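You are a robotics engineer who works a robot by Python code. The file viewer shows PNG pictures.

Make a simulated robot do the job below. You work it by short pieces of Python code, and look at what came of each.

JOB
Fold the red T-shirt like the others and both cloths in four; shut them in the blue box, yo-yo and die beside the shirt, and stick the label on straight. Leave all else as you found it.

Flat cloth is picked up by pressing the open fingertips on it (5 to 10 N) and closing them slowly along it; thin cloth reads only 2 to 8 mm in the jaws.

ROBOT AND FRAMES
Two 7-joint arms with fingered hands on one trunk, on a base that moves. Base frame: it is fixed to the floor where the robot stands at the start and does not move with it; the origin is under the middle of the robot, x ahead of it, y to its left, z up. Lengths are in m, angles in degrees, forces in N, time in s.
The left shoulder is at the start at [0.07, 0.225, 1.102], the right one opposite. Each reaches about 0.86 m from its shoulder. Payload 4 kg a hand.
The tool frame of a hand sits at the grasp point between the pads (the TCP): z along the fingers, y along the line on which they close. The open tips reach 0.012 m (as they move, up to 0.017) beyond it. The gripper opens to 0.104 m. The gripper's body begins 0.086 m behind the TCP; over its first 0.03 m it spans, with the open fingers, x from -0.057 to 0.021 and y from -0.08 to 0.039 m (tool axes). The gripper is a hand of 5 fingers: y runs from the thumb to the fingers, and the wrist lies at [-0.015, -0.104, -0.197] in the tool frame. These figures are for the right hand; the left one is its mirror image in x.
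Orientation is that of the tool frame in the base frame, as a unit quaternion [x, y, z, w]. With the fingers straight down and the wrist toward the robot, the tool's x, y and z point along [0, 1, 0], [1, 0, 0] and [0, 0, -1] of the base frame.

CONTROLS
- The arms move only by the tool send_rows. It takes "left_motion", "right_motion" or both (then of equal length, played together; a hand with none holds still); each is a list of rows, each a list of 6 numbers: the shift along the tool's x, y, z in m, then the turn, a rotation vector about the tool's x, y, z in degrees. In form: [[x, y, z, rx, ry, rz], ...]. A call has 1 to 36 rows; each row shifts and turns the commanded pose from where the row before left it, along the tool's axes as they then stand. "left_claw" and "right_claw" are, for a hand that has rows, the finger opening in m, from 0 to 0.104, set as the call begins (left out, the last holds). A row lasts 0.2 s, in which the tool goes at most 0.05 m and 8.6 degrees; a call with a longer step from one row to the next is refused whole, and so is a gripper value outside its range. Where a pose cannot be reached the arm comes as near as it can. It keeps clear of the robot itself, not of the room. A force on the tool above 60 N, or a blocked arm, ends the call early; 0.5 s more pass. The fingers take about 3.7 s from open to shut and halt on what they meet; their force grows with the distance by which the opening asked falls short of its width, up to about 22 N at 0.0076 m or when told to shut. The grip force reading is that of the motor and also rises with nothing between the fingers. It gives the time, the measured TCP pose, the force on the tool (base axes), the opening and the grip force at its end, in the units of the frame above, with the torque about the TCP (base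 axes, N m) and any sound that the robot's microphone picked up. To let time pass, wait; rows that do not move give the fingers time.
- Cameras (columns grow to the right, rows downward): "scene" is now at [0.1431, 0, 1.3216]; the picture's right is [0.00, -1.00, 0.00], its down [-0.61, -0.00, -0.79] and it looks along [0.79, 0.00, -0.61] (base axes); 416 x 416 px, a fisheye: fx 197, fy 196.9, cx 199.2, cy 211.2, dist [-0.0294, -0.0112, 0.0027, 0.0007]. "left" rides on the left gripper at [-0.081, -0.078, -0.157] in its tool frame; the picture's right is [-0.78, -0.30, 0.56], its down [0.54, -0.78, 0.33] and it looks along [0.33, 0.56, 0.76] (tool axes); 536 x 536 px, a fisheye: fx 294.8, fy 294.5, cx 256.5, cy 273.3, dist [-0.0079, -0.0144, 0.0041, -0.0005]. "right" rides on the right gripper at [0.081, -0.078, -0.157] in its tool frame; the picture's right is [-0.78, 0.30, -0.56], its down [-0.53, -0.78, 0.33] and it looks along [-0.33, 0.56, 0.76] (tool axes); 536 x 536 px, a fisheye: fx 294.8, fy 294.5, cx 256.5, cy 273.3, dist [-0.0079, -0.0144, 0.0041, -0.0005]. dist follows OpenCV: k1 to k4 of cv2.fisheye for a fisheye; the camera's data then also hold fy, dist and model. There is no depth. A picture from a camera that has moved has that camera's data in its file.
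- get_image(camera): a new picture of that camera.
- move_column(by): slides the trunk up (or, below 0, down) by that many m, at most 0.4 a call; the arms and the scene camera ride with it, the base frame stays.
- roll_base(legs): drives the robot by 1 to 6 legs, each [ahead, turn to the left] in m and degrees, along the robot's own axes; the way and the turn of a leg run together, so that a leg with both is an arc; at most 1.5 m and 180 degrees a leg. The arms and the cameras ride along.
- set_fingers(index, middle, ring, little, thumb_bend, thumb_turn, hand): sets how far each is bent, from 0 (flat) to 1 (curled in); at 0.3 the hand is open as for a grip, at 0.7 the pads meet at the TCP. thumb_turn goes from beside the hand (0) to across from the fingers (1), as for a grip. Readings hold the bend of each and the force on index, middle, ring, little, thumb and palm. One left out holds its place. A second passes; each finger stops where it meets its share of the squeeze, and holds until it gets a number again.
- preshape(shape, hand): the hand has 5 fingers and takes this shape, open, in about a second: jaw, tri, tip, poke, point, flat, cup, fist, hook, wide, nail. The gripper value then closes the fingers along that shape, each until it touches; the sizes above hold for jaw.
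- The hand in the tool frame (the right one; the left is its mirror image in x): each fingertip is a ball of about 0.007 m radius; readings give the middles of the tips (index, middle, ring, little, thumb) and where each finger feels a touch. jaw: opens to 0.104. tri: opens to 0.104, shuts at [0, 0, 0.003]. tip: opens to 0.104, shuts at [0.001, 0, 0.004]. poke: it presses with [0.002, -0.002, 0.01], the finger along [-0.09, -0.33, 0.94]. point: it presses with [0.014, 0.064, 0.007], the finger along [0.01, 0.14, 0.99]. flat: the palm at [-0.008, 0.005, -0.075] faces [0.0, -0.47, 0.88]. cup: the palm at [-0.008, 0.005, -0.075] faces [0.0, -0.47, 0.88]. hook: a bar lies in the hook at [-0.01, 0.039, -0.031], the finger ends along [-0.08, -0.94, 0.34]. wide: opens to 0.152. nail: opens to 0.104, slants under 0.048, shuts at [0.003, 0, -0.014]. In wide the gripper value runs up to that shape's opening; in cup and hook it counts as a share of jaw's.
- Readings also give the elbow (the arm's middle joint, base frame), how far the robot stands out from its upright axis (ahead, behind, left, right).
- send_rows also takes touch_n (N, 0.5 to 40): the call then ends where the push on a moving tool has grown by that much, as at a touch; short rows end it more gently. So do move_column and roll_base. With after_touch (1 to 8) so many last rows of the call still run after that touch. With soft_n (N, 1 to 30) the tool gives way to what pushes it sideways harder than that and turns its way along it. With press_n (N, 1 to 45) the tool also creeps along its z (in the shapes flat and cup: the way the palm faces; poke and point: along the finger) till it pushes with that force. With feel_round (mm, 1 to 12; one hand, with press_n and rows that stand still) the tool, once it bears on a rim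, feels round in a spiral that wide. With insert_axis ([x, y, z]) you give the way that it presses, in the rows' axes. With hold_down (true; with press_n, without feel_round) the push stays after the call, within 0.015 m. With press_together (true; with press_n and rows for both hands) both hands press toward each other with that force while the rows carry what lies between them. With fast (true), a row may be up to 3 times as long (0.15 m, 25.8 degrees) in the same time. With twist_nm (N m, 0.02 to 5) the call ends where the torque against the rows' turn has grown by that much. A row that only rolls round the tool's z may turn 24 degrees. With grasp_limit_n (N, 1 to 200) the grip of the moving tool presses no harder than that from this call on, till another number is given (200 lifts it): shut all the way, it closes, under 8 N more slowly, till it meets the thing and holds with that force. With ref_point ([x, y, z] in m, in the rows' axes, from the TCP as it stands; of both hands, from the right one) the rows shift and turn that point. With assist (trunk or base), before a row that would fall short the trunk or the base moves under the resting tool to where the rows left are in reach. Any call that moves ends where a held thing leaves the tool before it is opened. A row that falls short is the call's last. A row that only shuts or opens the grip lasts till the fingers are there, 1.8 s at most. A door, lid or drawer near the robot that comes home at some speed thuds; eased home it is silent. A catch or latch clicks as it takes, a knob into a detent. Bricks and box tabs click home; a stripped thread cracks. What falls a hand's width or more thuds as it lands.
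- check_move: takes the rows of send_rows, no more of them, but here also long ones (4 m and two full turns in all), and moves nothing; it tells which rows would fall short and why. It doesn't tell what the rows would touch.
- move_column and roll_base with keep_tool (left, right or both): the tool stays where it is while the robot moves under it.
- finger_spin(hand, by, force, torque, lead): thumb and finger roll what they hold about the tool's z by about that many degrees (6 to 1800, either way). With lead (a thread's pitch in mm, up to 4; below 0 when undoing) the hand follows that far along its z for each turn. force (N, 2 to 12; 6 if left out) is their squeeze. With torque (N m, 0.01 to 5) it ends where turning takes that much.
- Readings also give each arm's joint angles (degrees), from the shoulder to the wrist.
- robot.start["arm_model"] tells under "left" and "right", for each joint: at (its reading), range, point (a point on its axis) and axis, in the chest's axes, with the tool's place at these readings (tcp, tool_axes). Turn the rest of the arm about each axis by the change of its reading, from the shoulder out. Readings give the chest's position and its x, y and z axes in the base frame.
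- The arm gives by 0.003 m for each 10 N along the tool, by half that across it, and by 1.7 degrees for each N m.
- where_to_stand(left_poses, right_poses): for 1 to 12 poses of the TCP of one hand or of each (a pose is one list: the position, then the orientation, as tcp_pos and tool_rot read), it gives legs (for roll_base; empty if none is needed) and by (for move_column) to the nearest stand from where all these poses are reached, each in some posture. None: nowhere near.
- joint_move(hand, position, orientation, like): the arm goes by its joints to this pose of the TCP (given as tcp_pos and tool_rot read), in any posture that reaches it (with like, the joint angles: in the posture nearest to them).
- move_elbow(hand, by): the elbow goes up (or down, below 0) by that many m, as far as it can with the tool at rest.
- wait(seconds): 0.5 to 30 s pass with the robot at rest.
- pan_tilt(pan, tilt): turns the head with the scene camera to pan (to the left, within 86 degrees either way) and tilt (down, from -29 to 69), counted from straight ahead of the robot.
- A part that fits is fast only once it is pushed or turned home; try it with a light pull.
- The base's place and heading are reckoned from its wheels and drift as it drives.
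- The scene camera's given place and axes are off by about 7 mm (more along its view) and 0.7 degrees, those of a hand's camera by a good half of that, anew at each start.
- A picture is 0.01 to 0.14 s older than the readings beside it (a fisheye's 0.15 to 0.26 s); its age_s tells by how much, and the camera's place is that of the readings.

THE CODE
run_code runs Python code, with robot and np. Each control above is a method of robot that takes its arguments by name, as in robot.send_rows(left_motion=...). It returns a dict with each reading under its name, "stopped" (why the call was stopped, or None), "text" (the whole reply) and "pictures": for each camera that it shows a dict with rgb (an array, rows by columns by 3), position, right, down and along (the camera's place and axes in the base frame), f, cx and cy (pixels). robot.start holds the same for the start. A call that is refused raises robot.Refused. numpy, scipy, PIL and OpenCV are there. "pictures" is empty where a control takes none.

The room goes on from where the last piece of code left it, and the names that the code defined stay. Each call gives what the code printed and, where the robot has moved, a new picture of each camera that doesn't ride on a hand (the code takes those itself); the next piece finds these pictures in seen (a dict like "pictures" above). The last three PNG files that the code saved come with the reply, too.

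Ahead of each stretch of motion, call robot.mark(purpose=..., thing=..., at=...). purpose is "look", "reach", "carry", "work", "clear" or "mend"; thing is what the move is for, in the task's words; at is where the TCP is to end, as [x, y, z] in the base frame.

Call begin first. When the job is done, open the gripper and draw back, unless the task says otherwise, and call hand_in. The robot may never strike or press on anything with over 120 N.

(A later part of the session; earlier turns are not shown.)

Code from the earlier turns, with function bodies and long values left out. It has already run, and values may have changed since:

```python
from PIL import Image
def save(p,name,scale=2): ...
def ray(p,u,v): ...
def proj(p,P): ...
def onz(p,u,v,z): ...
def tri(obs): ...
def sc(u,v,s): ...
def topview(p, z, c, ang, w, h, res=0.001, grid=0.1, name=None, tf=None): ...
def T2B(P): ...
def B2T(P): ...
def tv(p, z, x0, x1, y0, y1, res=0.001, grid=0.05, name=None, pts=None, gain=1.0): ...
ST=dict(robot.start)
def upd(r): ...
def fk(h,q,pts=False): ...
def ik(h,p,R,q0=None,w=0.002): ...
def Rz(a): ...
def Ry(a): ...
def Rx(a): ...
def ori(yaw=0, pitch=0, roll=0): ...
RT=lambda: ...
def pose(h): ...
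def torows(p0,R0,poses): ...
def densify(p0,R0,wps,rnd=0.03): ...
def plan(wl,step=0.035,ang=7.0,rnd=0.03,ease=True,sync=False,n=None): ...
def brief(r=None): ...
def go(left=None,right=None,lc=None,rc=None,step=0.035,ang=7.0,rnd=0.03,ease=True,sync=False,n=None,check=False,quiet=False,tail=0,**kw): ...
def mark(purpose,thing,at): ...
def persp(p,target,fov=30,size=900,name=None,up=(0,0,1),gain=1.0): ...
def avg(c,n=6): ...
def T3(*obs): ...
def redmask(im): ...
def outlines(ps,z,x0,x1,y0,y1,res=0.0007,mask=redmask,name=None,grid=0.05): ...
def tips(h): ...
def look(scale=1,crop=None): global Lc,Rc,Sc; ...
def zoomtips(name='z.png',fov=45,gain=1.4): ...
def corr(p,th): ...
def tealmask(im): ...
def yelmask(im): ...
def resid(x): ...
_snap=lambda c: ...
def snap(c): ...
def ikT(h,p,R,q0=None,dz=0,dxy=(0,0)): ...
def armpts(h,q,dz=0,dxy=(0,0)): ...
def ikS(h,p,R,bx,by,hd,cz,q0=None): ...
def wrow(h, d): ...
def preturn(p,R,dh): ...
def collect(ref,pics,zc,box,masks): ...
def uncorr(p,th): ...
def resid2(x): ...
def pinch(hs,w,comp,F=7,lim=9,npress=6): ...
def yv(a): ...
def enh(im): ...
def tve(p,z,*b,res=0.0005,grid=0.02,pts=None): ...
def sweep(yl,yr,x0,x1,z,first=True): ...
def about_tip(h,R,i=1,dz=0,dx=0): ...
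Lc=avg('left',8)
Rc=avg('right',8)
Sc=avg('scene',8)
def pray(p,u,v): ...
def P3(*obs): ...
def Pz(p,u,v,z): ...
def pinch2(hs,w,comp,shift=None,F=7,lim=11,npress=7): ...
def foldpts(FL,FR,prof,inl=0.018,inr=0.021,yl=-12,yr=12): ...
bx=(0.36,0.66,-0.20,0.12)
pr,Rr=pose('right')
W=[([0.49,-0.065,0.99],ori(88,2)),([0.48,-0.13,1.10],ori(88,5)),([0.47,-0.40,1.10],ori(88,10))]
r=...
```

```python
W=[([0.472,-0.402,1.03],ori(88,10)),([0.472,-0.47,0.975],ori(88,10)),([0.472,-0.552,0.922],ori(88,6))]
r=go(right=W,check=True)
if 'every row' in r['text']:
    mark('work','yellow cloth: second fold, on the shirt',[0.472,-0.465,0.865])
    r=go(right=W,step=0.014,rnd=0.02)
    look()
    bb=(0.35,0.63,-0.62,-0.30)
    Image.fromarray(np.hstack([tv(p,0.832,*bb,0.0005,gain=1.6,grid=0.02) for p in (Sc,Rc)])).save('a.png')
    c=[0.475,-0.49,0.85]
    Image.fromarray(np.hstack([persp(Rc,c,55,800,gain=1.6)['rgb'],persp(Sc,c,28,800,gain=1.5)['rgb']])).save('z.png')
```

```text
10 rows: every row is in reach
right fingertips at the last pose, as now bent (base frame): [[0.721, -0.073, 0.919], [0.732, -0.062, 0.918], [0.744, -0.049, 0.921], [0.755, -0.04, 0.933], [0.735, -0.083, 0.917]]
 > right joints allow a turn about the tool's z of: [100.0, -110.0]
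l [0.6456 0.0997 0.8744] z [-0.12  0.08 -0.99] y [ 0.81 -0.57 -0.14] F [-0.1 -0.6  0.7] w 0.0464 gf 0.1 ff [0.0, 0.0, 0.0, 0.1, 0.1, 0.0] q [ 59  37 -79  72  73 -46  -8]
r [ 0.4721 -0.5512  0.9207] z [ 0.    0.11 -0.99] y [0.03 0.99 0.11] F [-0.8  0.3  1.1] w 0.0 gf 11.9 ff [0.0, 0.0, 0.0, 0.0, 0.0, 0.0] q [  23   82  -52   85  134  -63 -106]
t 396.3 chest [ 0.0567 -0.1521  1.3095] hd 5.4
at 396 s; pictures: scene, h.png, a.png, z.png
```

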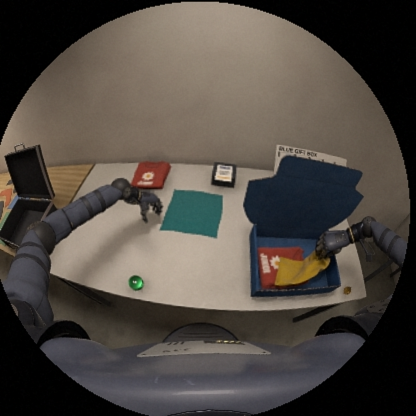

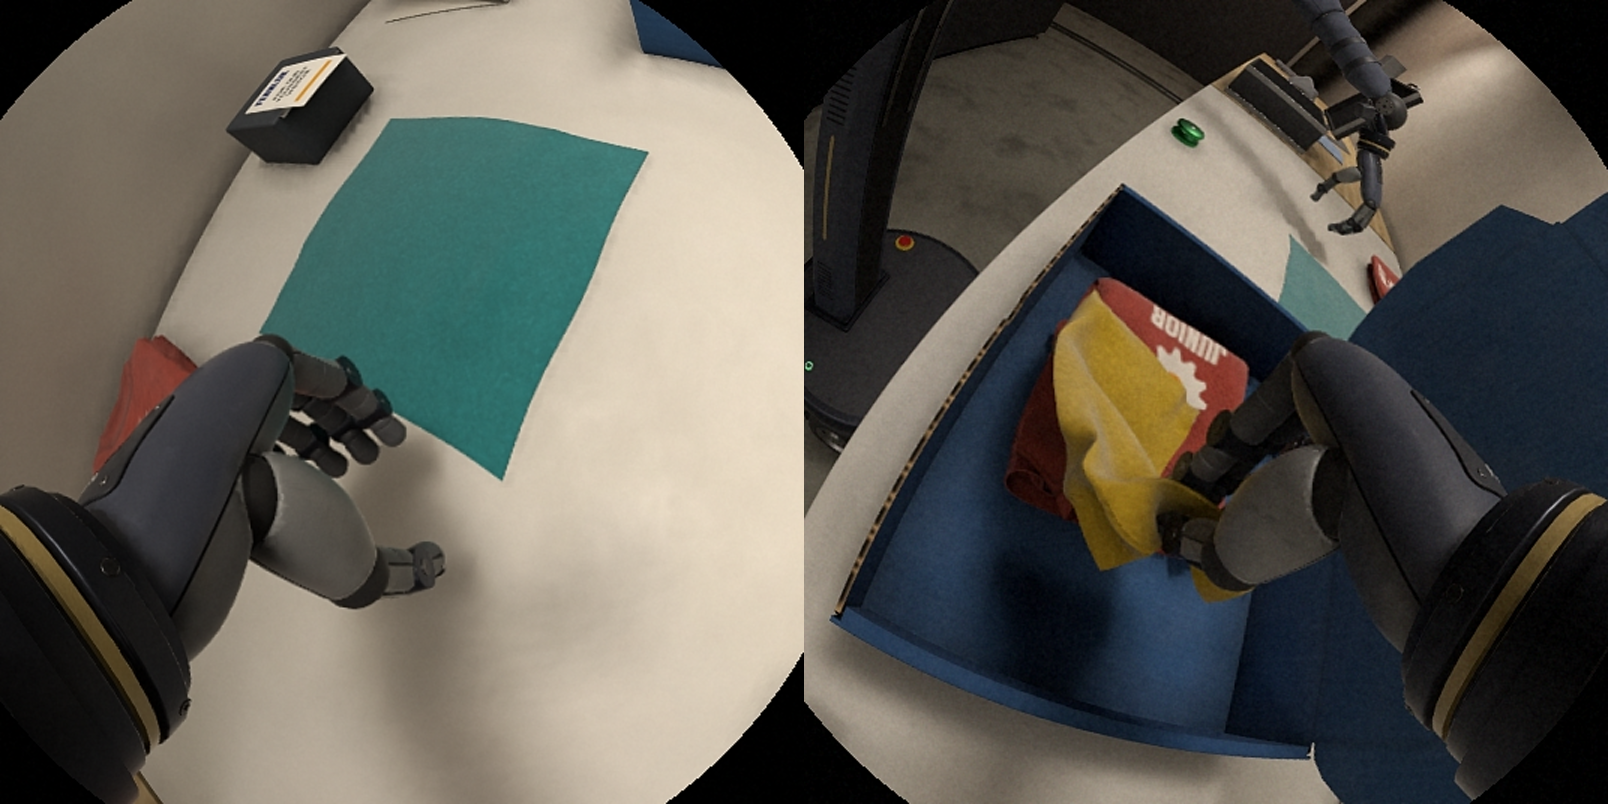

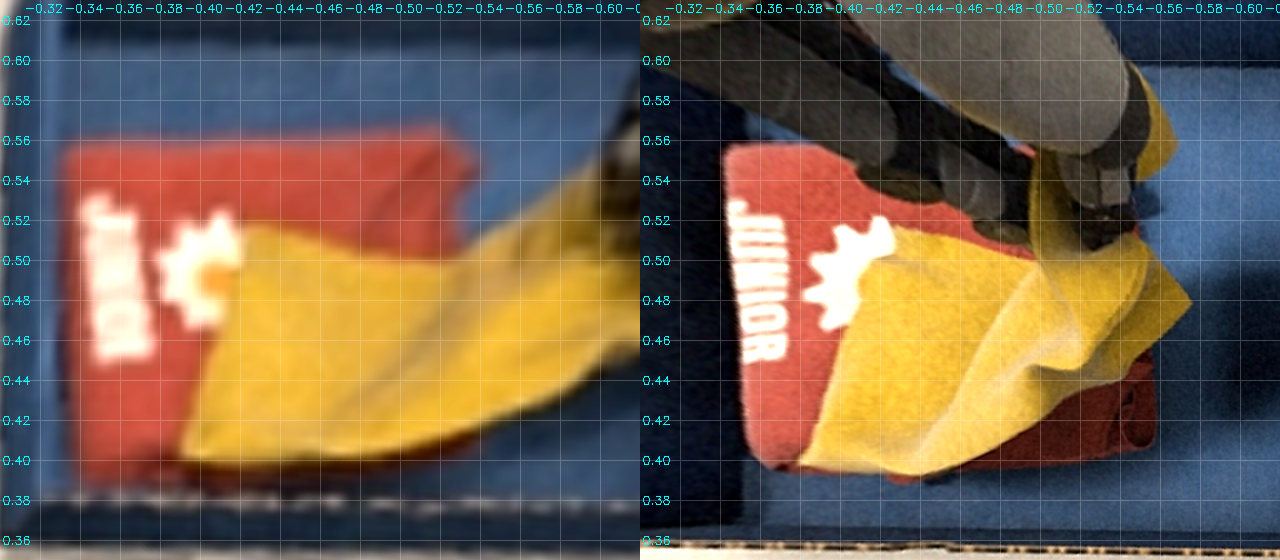

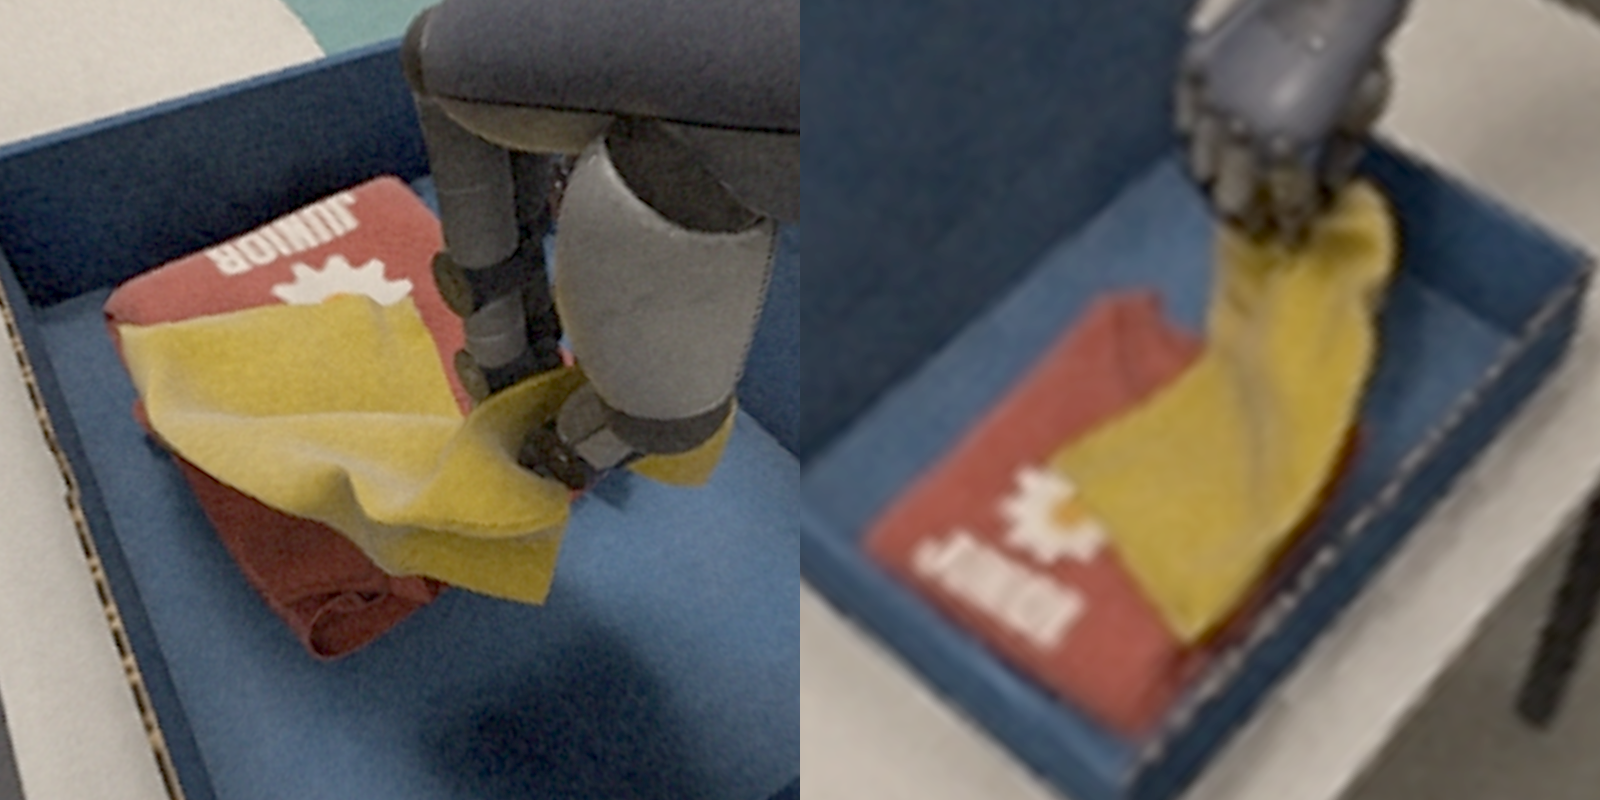

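```python
W=[([0.478,-0.46,0.995],ori(92,10)),([0.487,-0.375,1.05],ori(97,10)),([0.487,-0.368,1.05],ori(97,10))]
W2=[([0.487,-0.372,1.022],ori(97,10)),([0.487,-0.45,0.975],ori(96,10)),([0.485,-0.55,0.925],ori(94,6))]
r=go(right=W+W2,check=True)
if 'every row' in r['text']:
    mark('mend','yellow cloth: lay it straight',[0.485,-0.55,0.925])
    r=go(right=W,step=0.018,rnd=0.02,tail=2,quiet=True)
    Rc=snap('right'); Sc=snap('scene'); c=pose('right')[0]+[0,0,-0.13]
    A=persp(Rc,c,50,800,gain=1.6); B=persp(Sc,c,32,800,gain=1.5)
    Image.fromarray(np.hstack([A['rgb'],B['rgb']])).save('b.png')
    r=go(right=W2,step=0.014,rnd=0.02)
    look()
    Image.fromarray(np.hstack([tv(p,0.832,*bb,0.0005,gain=1.6,grid=0.02) for p in (Sc,Rc)])).save('a.png')
```

```text
15 rows: every row is in reach
right fingertips at the last pose, as now bent (base frame): [[0.73, -0.064, 0.923], [0.74, -0.051, 0.922], [0.75, -0.038, 0.925], [0.76, -0.027, 0.937], [0.745, -0.072, 0.921]]
 > right joints allow a turn about the tool's z of: [60.0, -100.0]
l [0.6456 0.0997 0.8745] z [-0.12  0.08 -0.99] y [ 0.81 -0.57 -0.14] F [ 0.5 -0.9 -0.3] w 0.0464 gf 0.0 ff [0.0, 0.1, 0.0, 0.0, 0.0, 0.0] q [ 59  38 -79  72  73 -46  -8]
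r [ 0.4844 -0.5502  0.924 ] z [-0.01  0.11 -0.99] y [-0.07  0.99  0.11] F [ 0.3  0.6 -0.4] w 0.0 gf 11.9 ff [0.1, 0.0, 0.1, 0.0, 0.1, 0.1] q [  25   78  -48   81  128  -72 -106]
t 405.3 chest [ 0.0565 -0.1521  1.3083] hd 5.4
at 405 s; pictures: scene, b.png, h.png, a.png
```

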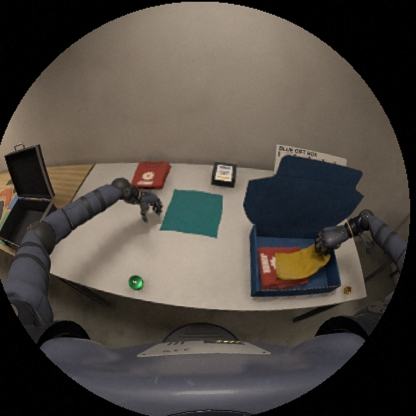

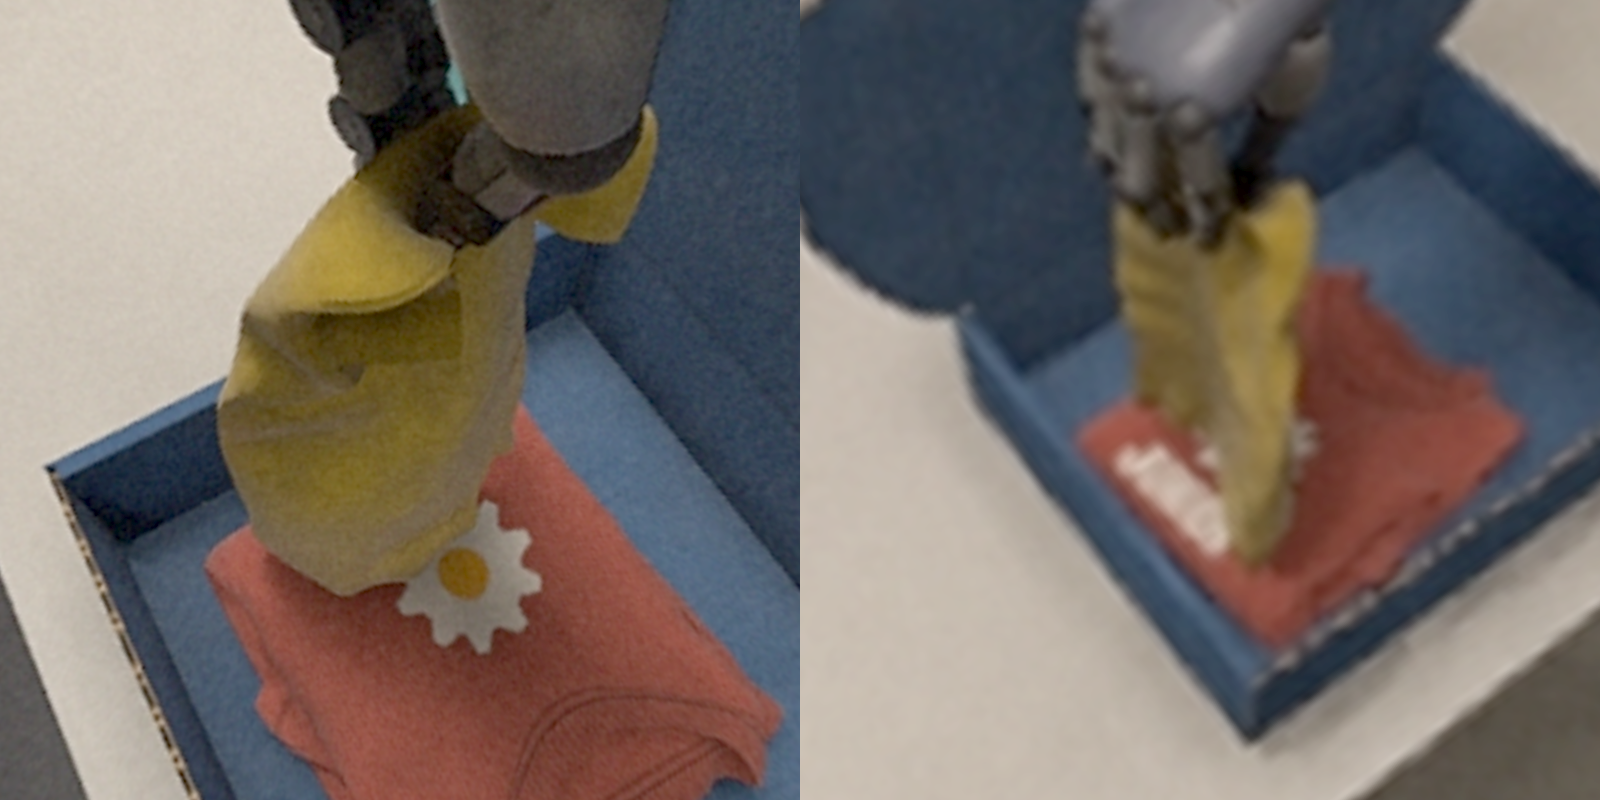

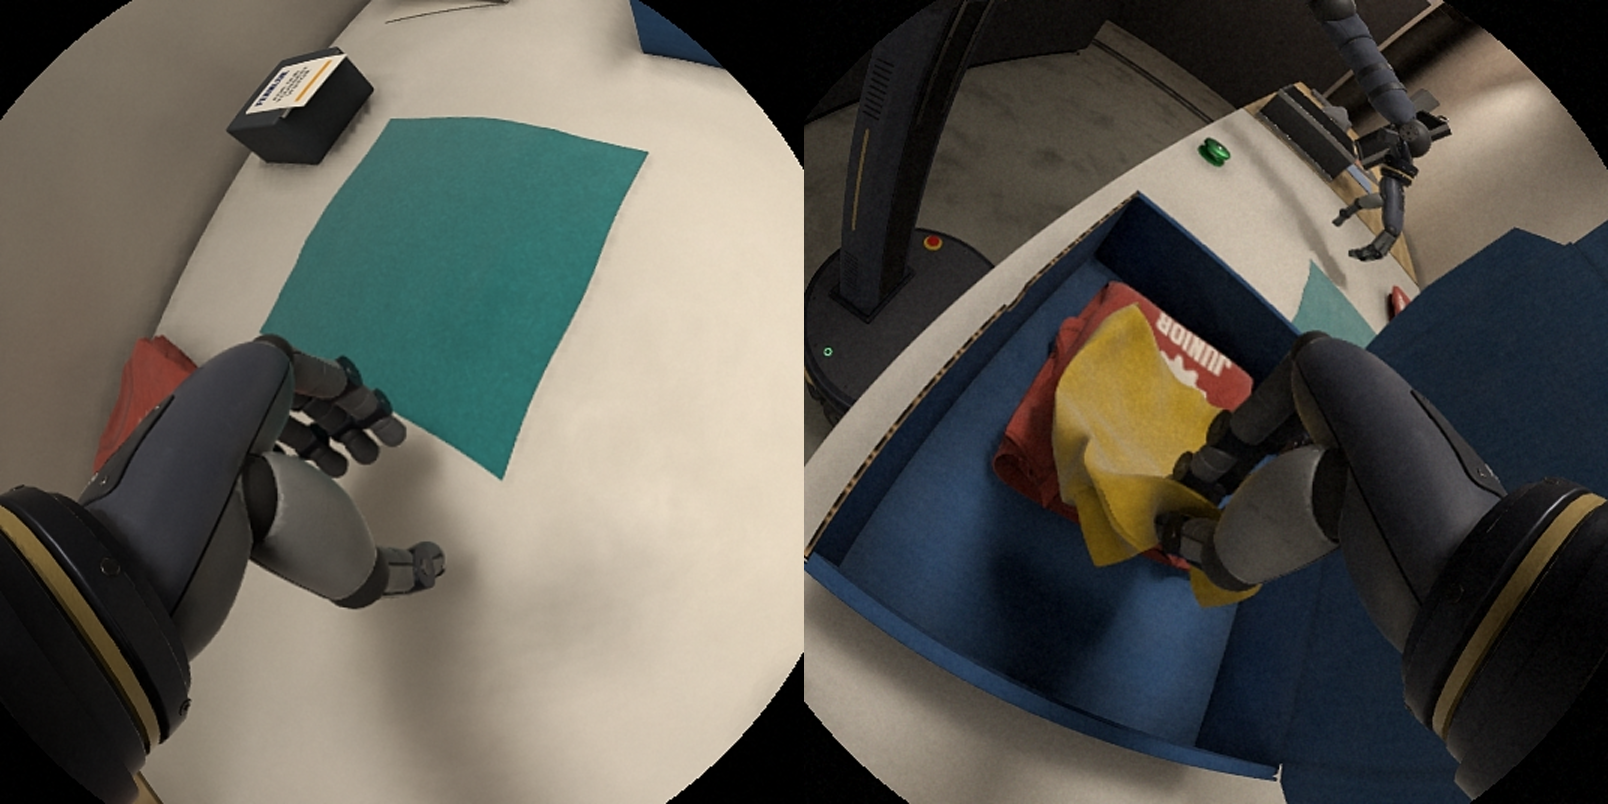

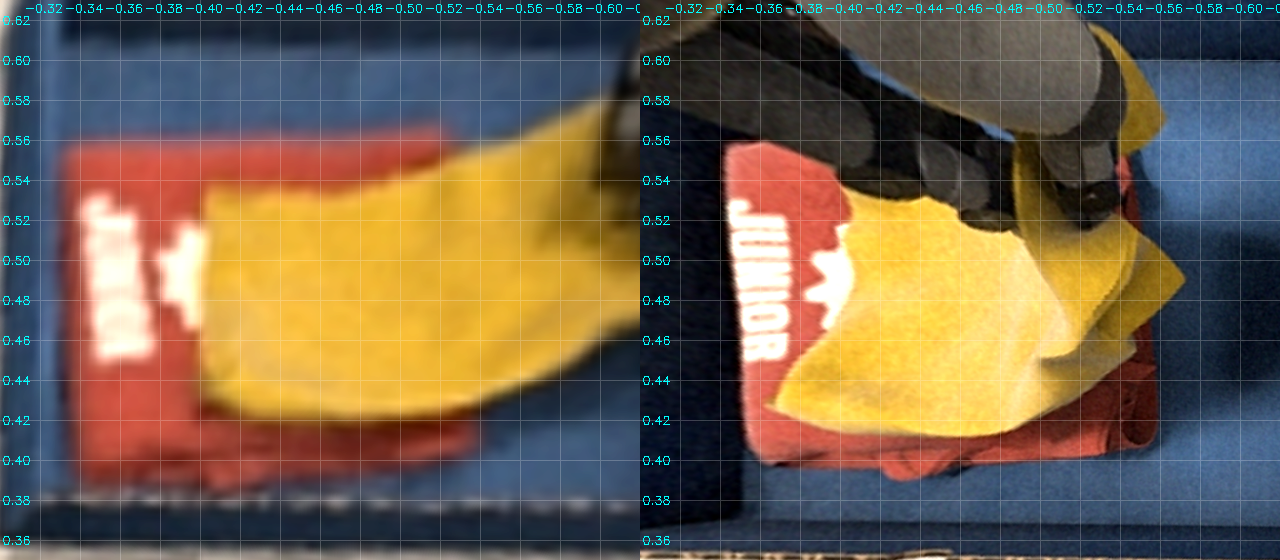

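```python
W=[([0.482,-0.54,0.905],ori(93,0)),([0.479,-0.51,0.897],ori(92,-12)),([0.477,-0.48,0.882],ori(91,-25)),([0.476,-0.458,0.866],ori(90,-35))]
r=go(right=W,check=True)
if 'every row' in r['text']:
    mark('work','yellow cloth: second fold, on the shirt',[0.476,-0.455,0.865])
    r=go(right=W,step=0.012,ang=5,rnd=0.015)
    look()
    Image.fromarray(np.hstack([tv(p,0.836,*bb,0.0005,gain=1.4,grid=0.02) for p in (Sc,Rc)])).save('a.png')
    c=[0.475,-0.47,0.85]
    Image.fromarray(np.hstack([persp(Rc,c,60,800,gain=1.6)['rgb'],persp(Sc,c,24,800,gain=1.5)['rgb']])).save('z.png')
```

```text
8 rows: every row is in reach
right fingertips at the last pose, as now bent (base frame): [[0.659, -0.005, 0.867], [0.671, 0.007, 0.865], [0.681, 0.021, 0.867], [0.686, 0.037, 0.876], [0.671, -0.011, 0.876]]
 > right joints allow a turn about the tool's z of: [210.0, -170.0]
l [0.6456 0.0996 0.8746] z [-0.12  0.08 -0.99] y [ 0.81 -0.57 -0.14] F [ 0.1 -0.2  0.8] w 0.0464 gf 0.0 ff [0.0, 0.0, 0.0, 0.0, 0.0, 0.1] q [ 59  37 -79  72  73 -46  -8]
r [ 0.4765 -0.4571  0.8665] z [ 0.01 -0.57 -0.82] y [ 0.    0.82 -0.57] F [-0.2  0.8  0.2] w 0.0 gf 12.1 ff [0.0, 0.1, 0.0, 0.1, 0.0, 0.0] q [ 36  62 -63 107  62 -74 -42]
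t 408.3 chest [ 0.0565 -0.1521  1.3095] hd 5.4
at 408 s; pictures: scene, h.png, a.png, z.png
```

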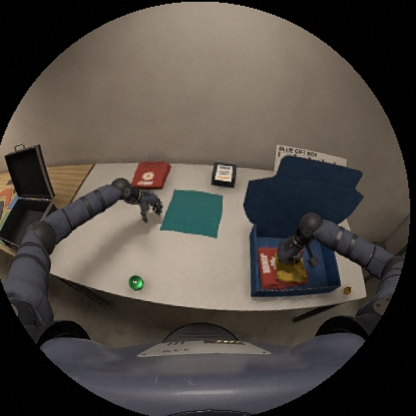

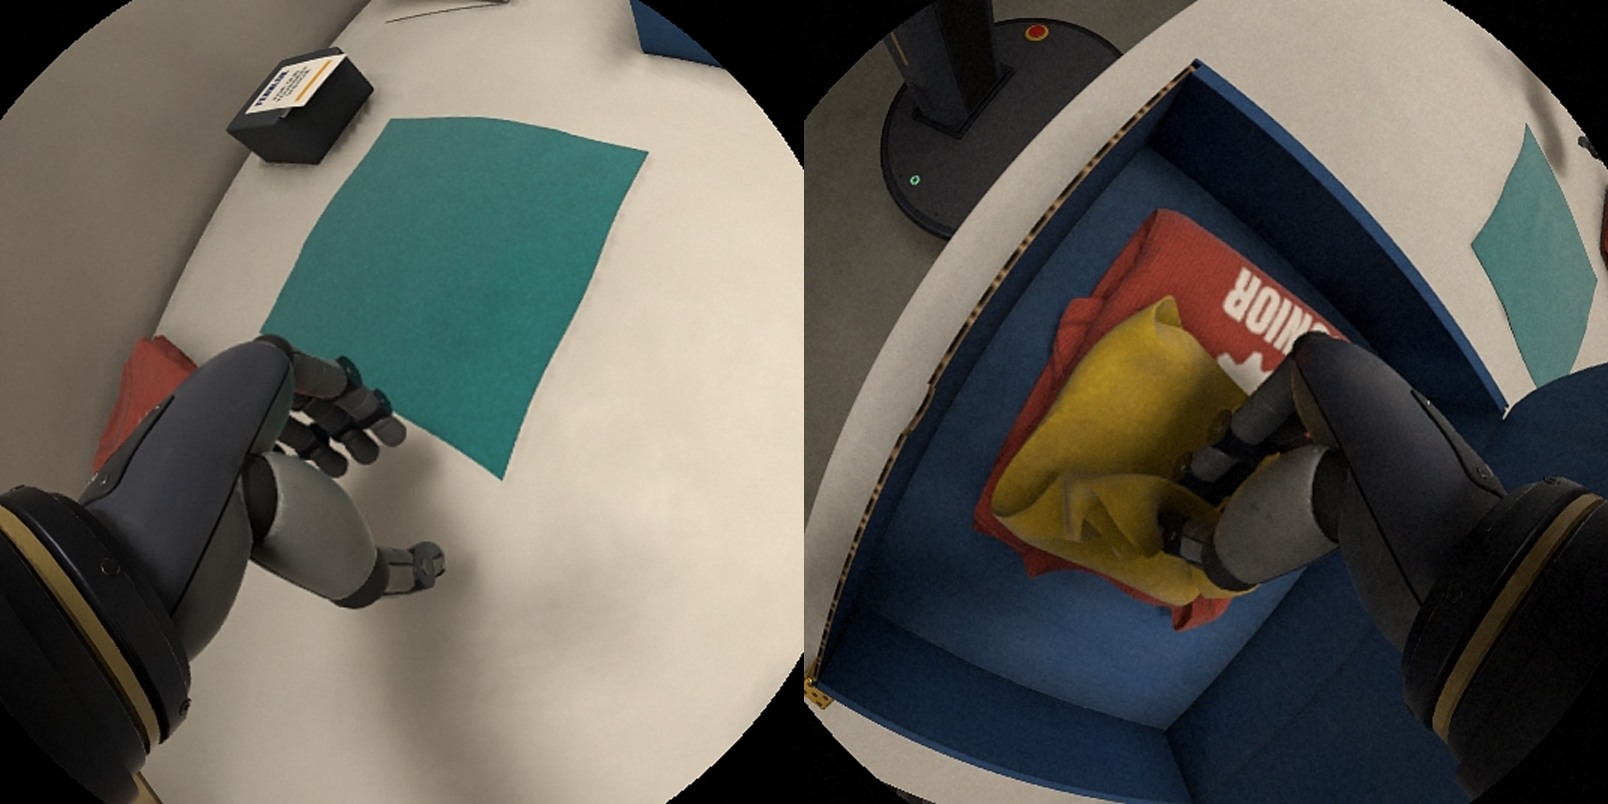

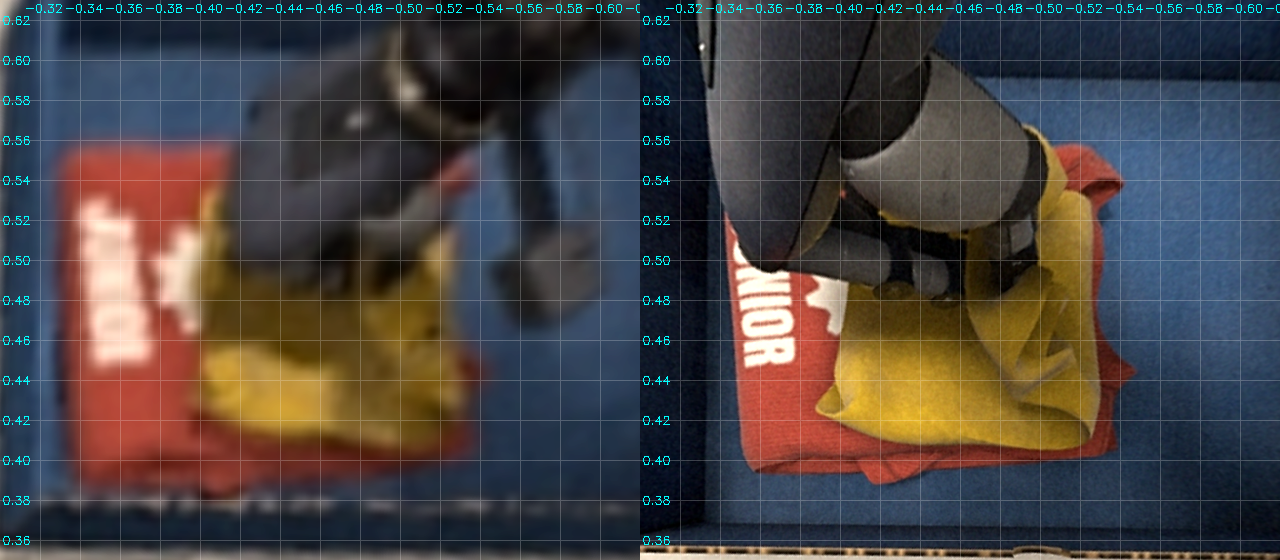

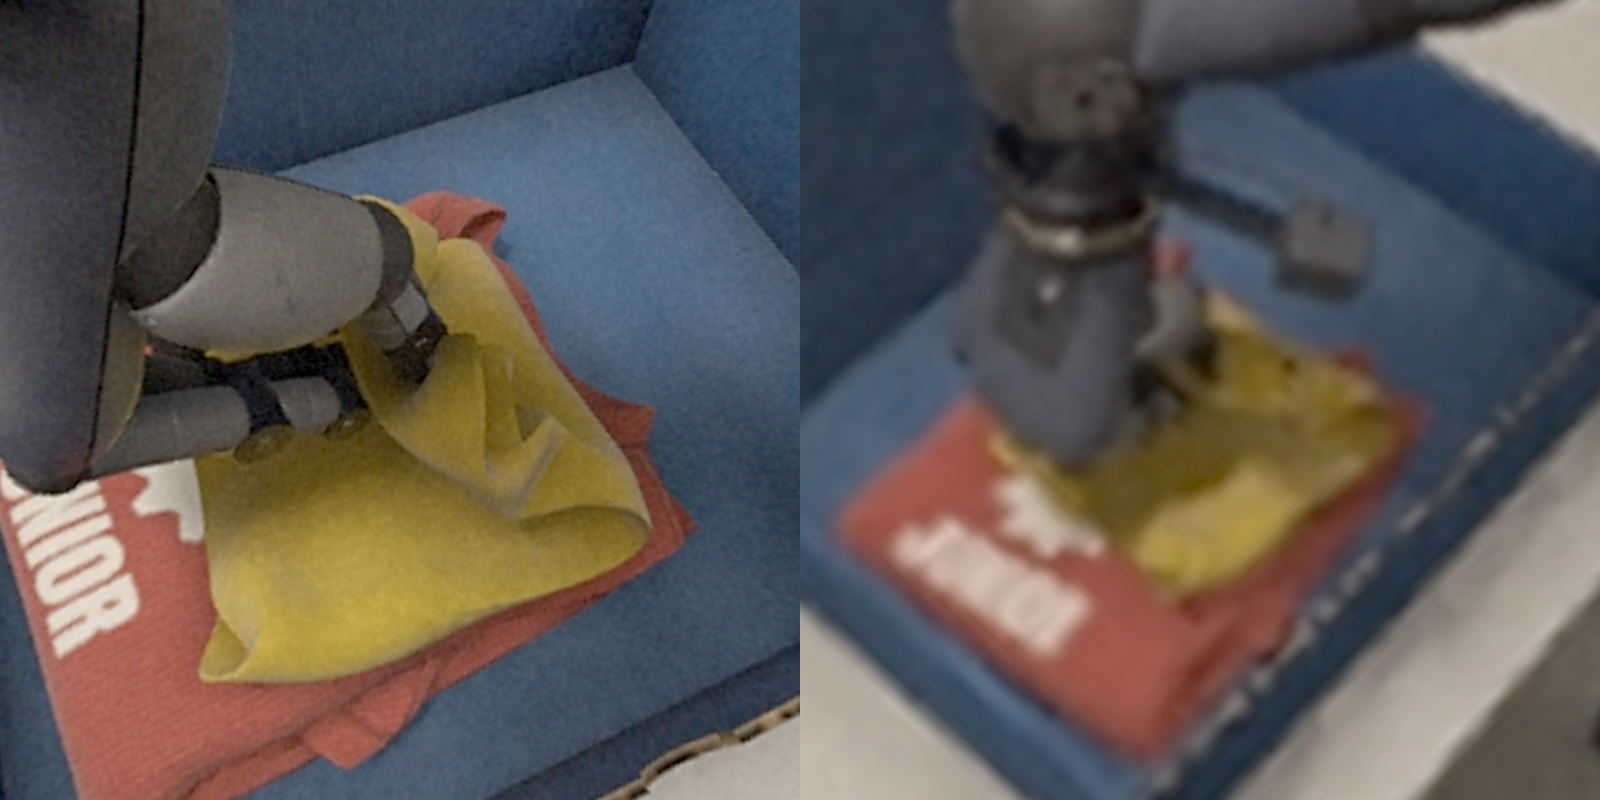

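```python
pr,Rr=pose('right')
go(right=[(pr+[0,0.010,-0.002],ori(90,-28))],n=3,quiet=True)
th=tips('right')[4]; print(th)
R2=ori(90,5); w=0.04
th2=np.array([th[0],th[1]-0.002,0.857])
p2=th2-R2@np.array([0,-0.008-w/2,0.003])
print(p2)
r=go(right=[(p2,R2)],rc=w,n=8)
print(tips('right')[[0,1,4]])
look()
Image.fromarray(np.hstack([tv(p,0.84,*bb,0.0005,gain=1.4,grid=0.02) for p in (Sc,Rc)])).save('a.png')
c=[0.475,-0.46,0.85]
Image.fromarray(np.hstack([persp(Rc,c,50,800,gain=1.6)['rgb'],persp(Sc,c,24,800,gain=1.5)['rgb']])).save('z.png')
```

```text
[ 0.4754 -0.465   0.872 ]
[ 0.4754 -0.4393  0.8624]
 > right joints allow a turn about the tool's z of: [40.0, -130.0]
l [0.6457 0.0996 0.8745] z [-0.12  0.08 -0.99] y [ 0.81 -0.57 -0.14] F [ 0.  -0.1  0.9] w 0.0464 gf 0.2 ff [0.0, 0.1, 0.0, 0.0, 0.1, 0.1] q [ 59  37 -79  72  73 -46  -8]
r [ 0.4756 -0.4397  0.8617] z [ 0.01  0.09 -1.  ] y [0.   1.   0.09] F [-0.7  0.9  0.8] w 0.0386 gf 0.1 ff [0.0, 0.1, 0.0, 0.1, 0.0, 0.0] q [ 20  69 -50  93 115 -53 -90]
t 411.2 chest [ 0.0567 -0.1522  1.3095] hd 5.4
[[ 0.4698 -0.4129  0.86  ]
 [ 0.4869 -0.4126  0.8605]
 [ 0.4757 -0.4678  0.8572]]
at 411 s; pictures: scene, h.png, a.png, z.png
```

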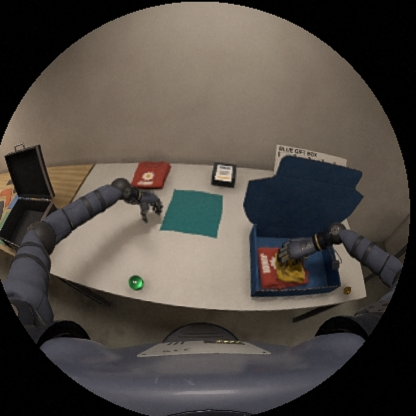

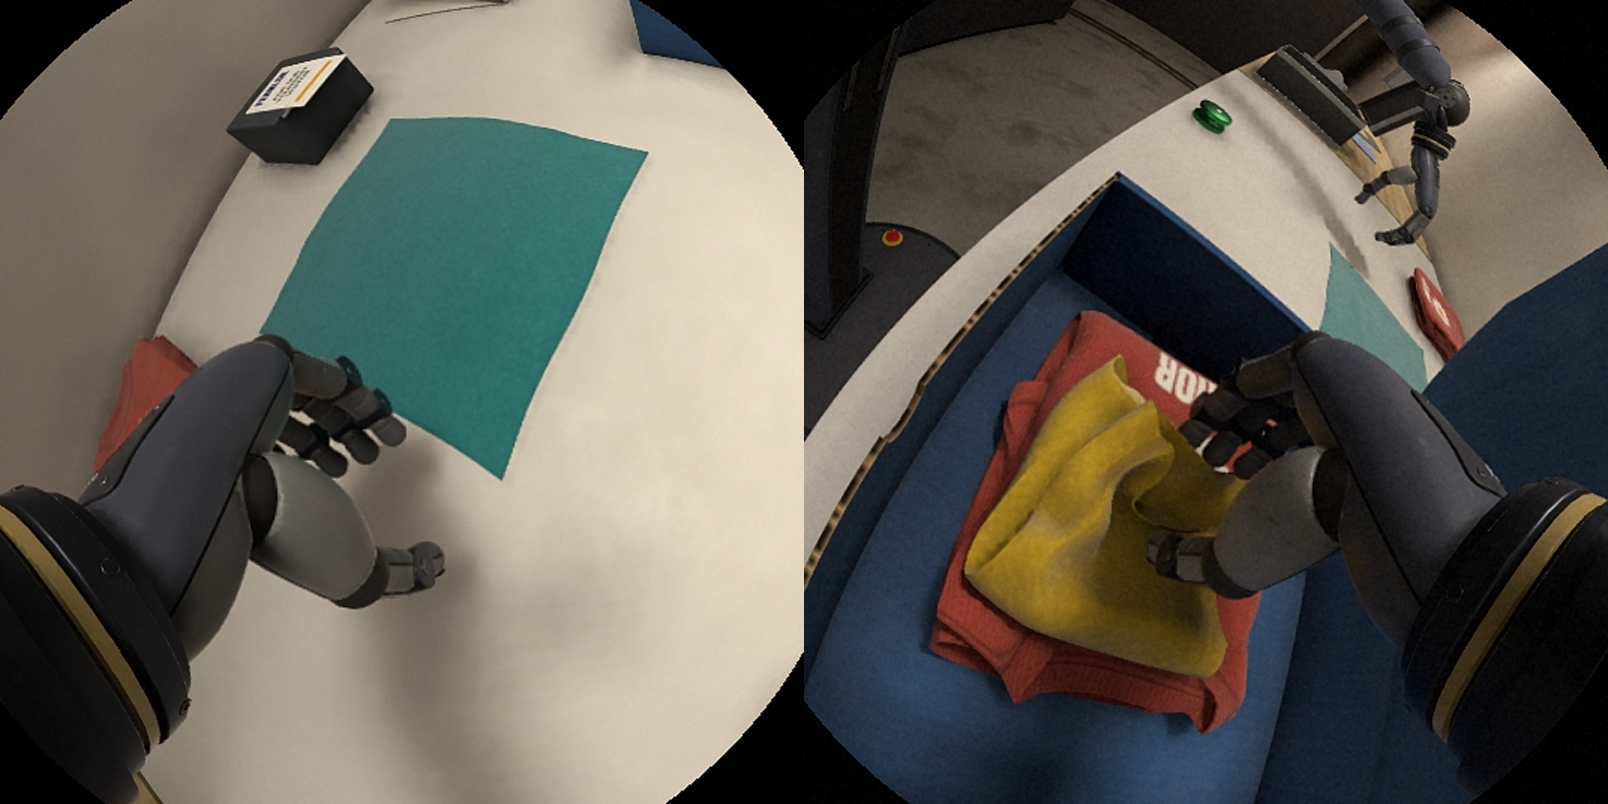

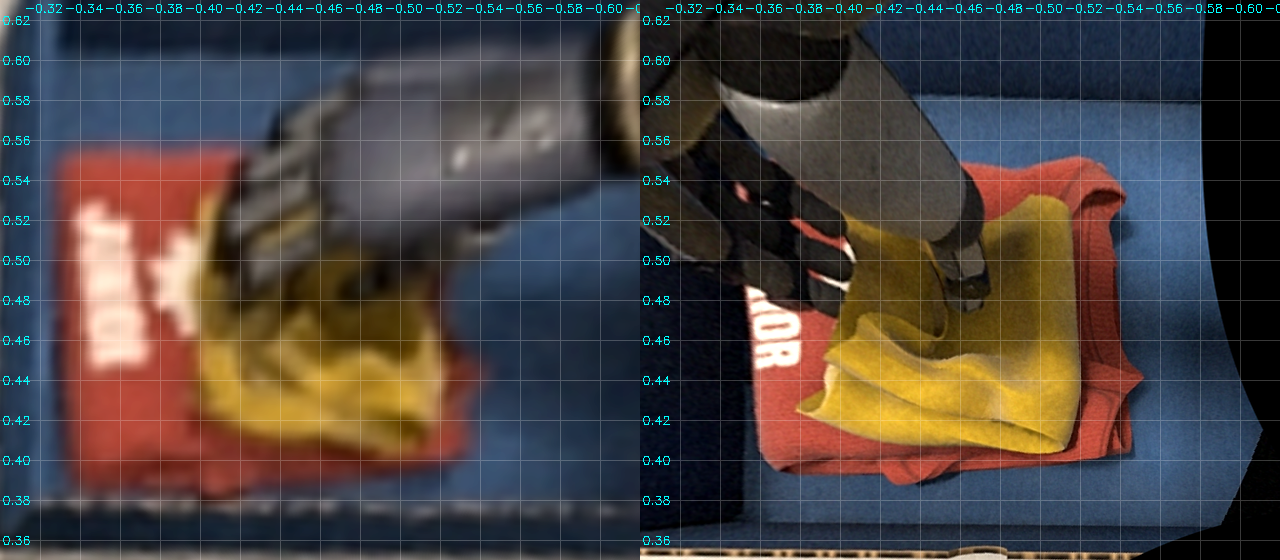

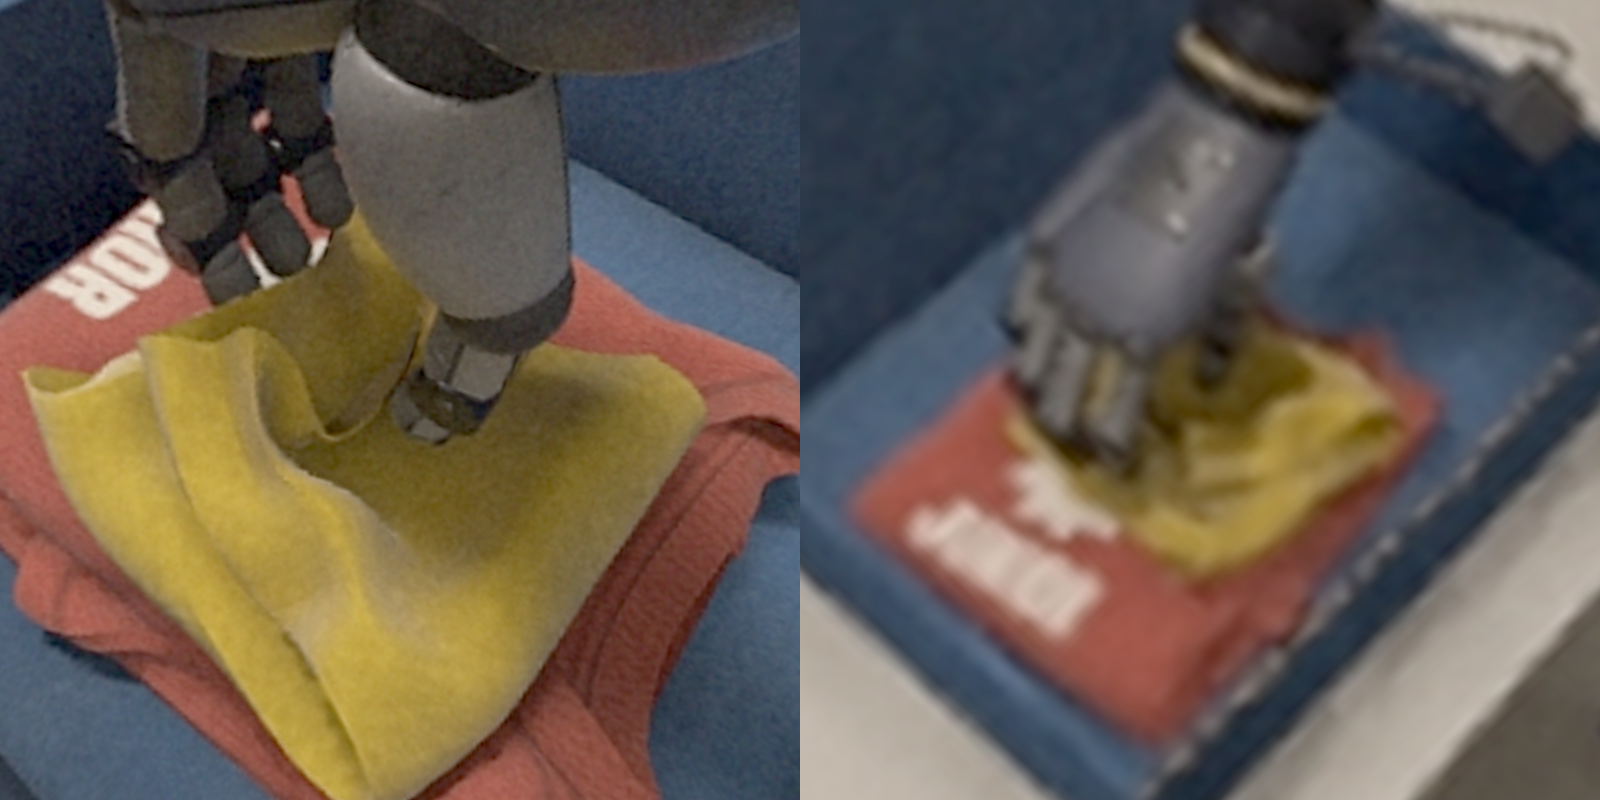

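```python
R3=ori(90,15); tf=np.array(ST['right_fingertips'][4])
def bythumb(t,R): return (np.array(t)-R@tf,R)
W=[bythumb([0.482,-0.466,0.850],ori(90,12)),bythumb([0.488,-0.435,0.851],R3),bythumb([0.49,-0.408,0.855],R3),bythumb([0.49,-0.40,0.885],R3)]
print([np.round(w[0],3) for w in W])
mark('work','yellow cloth: lay the curled edge flat',W[-1][0])
r=go(right=W,step=0.009,ang=5,rnd=0.008)
look()
Image.fromarray(np.hstack([tv(p,0.84,*bb,0.0005,gain=1.4,grid=0.02) for p in (Sc,Rc)])).save('a.png')
c=[0.475,-0.46,0.85]
Image.fromarray(np.hstack([persp(Rc,c,50,800,gain=1.6)['rgb'],persp(Sc,c,24,800,gain=1.5)['rgb']])).save('z.png')
```

```text
[array([ 0.482, -0.439,  0.858]), array([ 0.488, -0.408,  0.86 ]), array([ 0.49 , -0.381,  0.864]), array([ 0.49 , -0.373,  0.894])]
 > right joints allow a turn about the tool's z of: [40.0, -130.0]
l [0.6457 0.0997 0.8745] z [-0.12  0.08 -0.99] y [ 0.81 -0.57 -0.14] F [-0.4 -0.4  0.9] w 0.0464 gf 0.1 ff [0.1, 0.0, 0.1, 0.1, 0.0, 0.1] q [ 59  38 -79  72  73 -46  -8]
r [ 0.4896 -0.3724  0.8944] z [-0.01  0.26 -0.97] y [-0.    0.97  0.26] F [-1.1 -0.4 -0.5] w 0.0386 gf 0.1 ff [0.0, 0.1, 0.0, 0.0, 0.1, 0.0] q [ 24  65 -50  94 120 -55 -88]
t 414.4 chest [ 0.0565 -0.1521  1.308 ] hd 5.4
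at 414 s; pictures: scene, h.png, a.png, z.png
```

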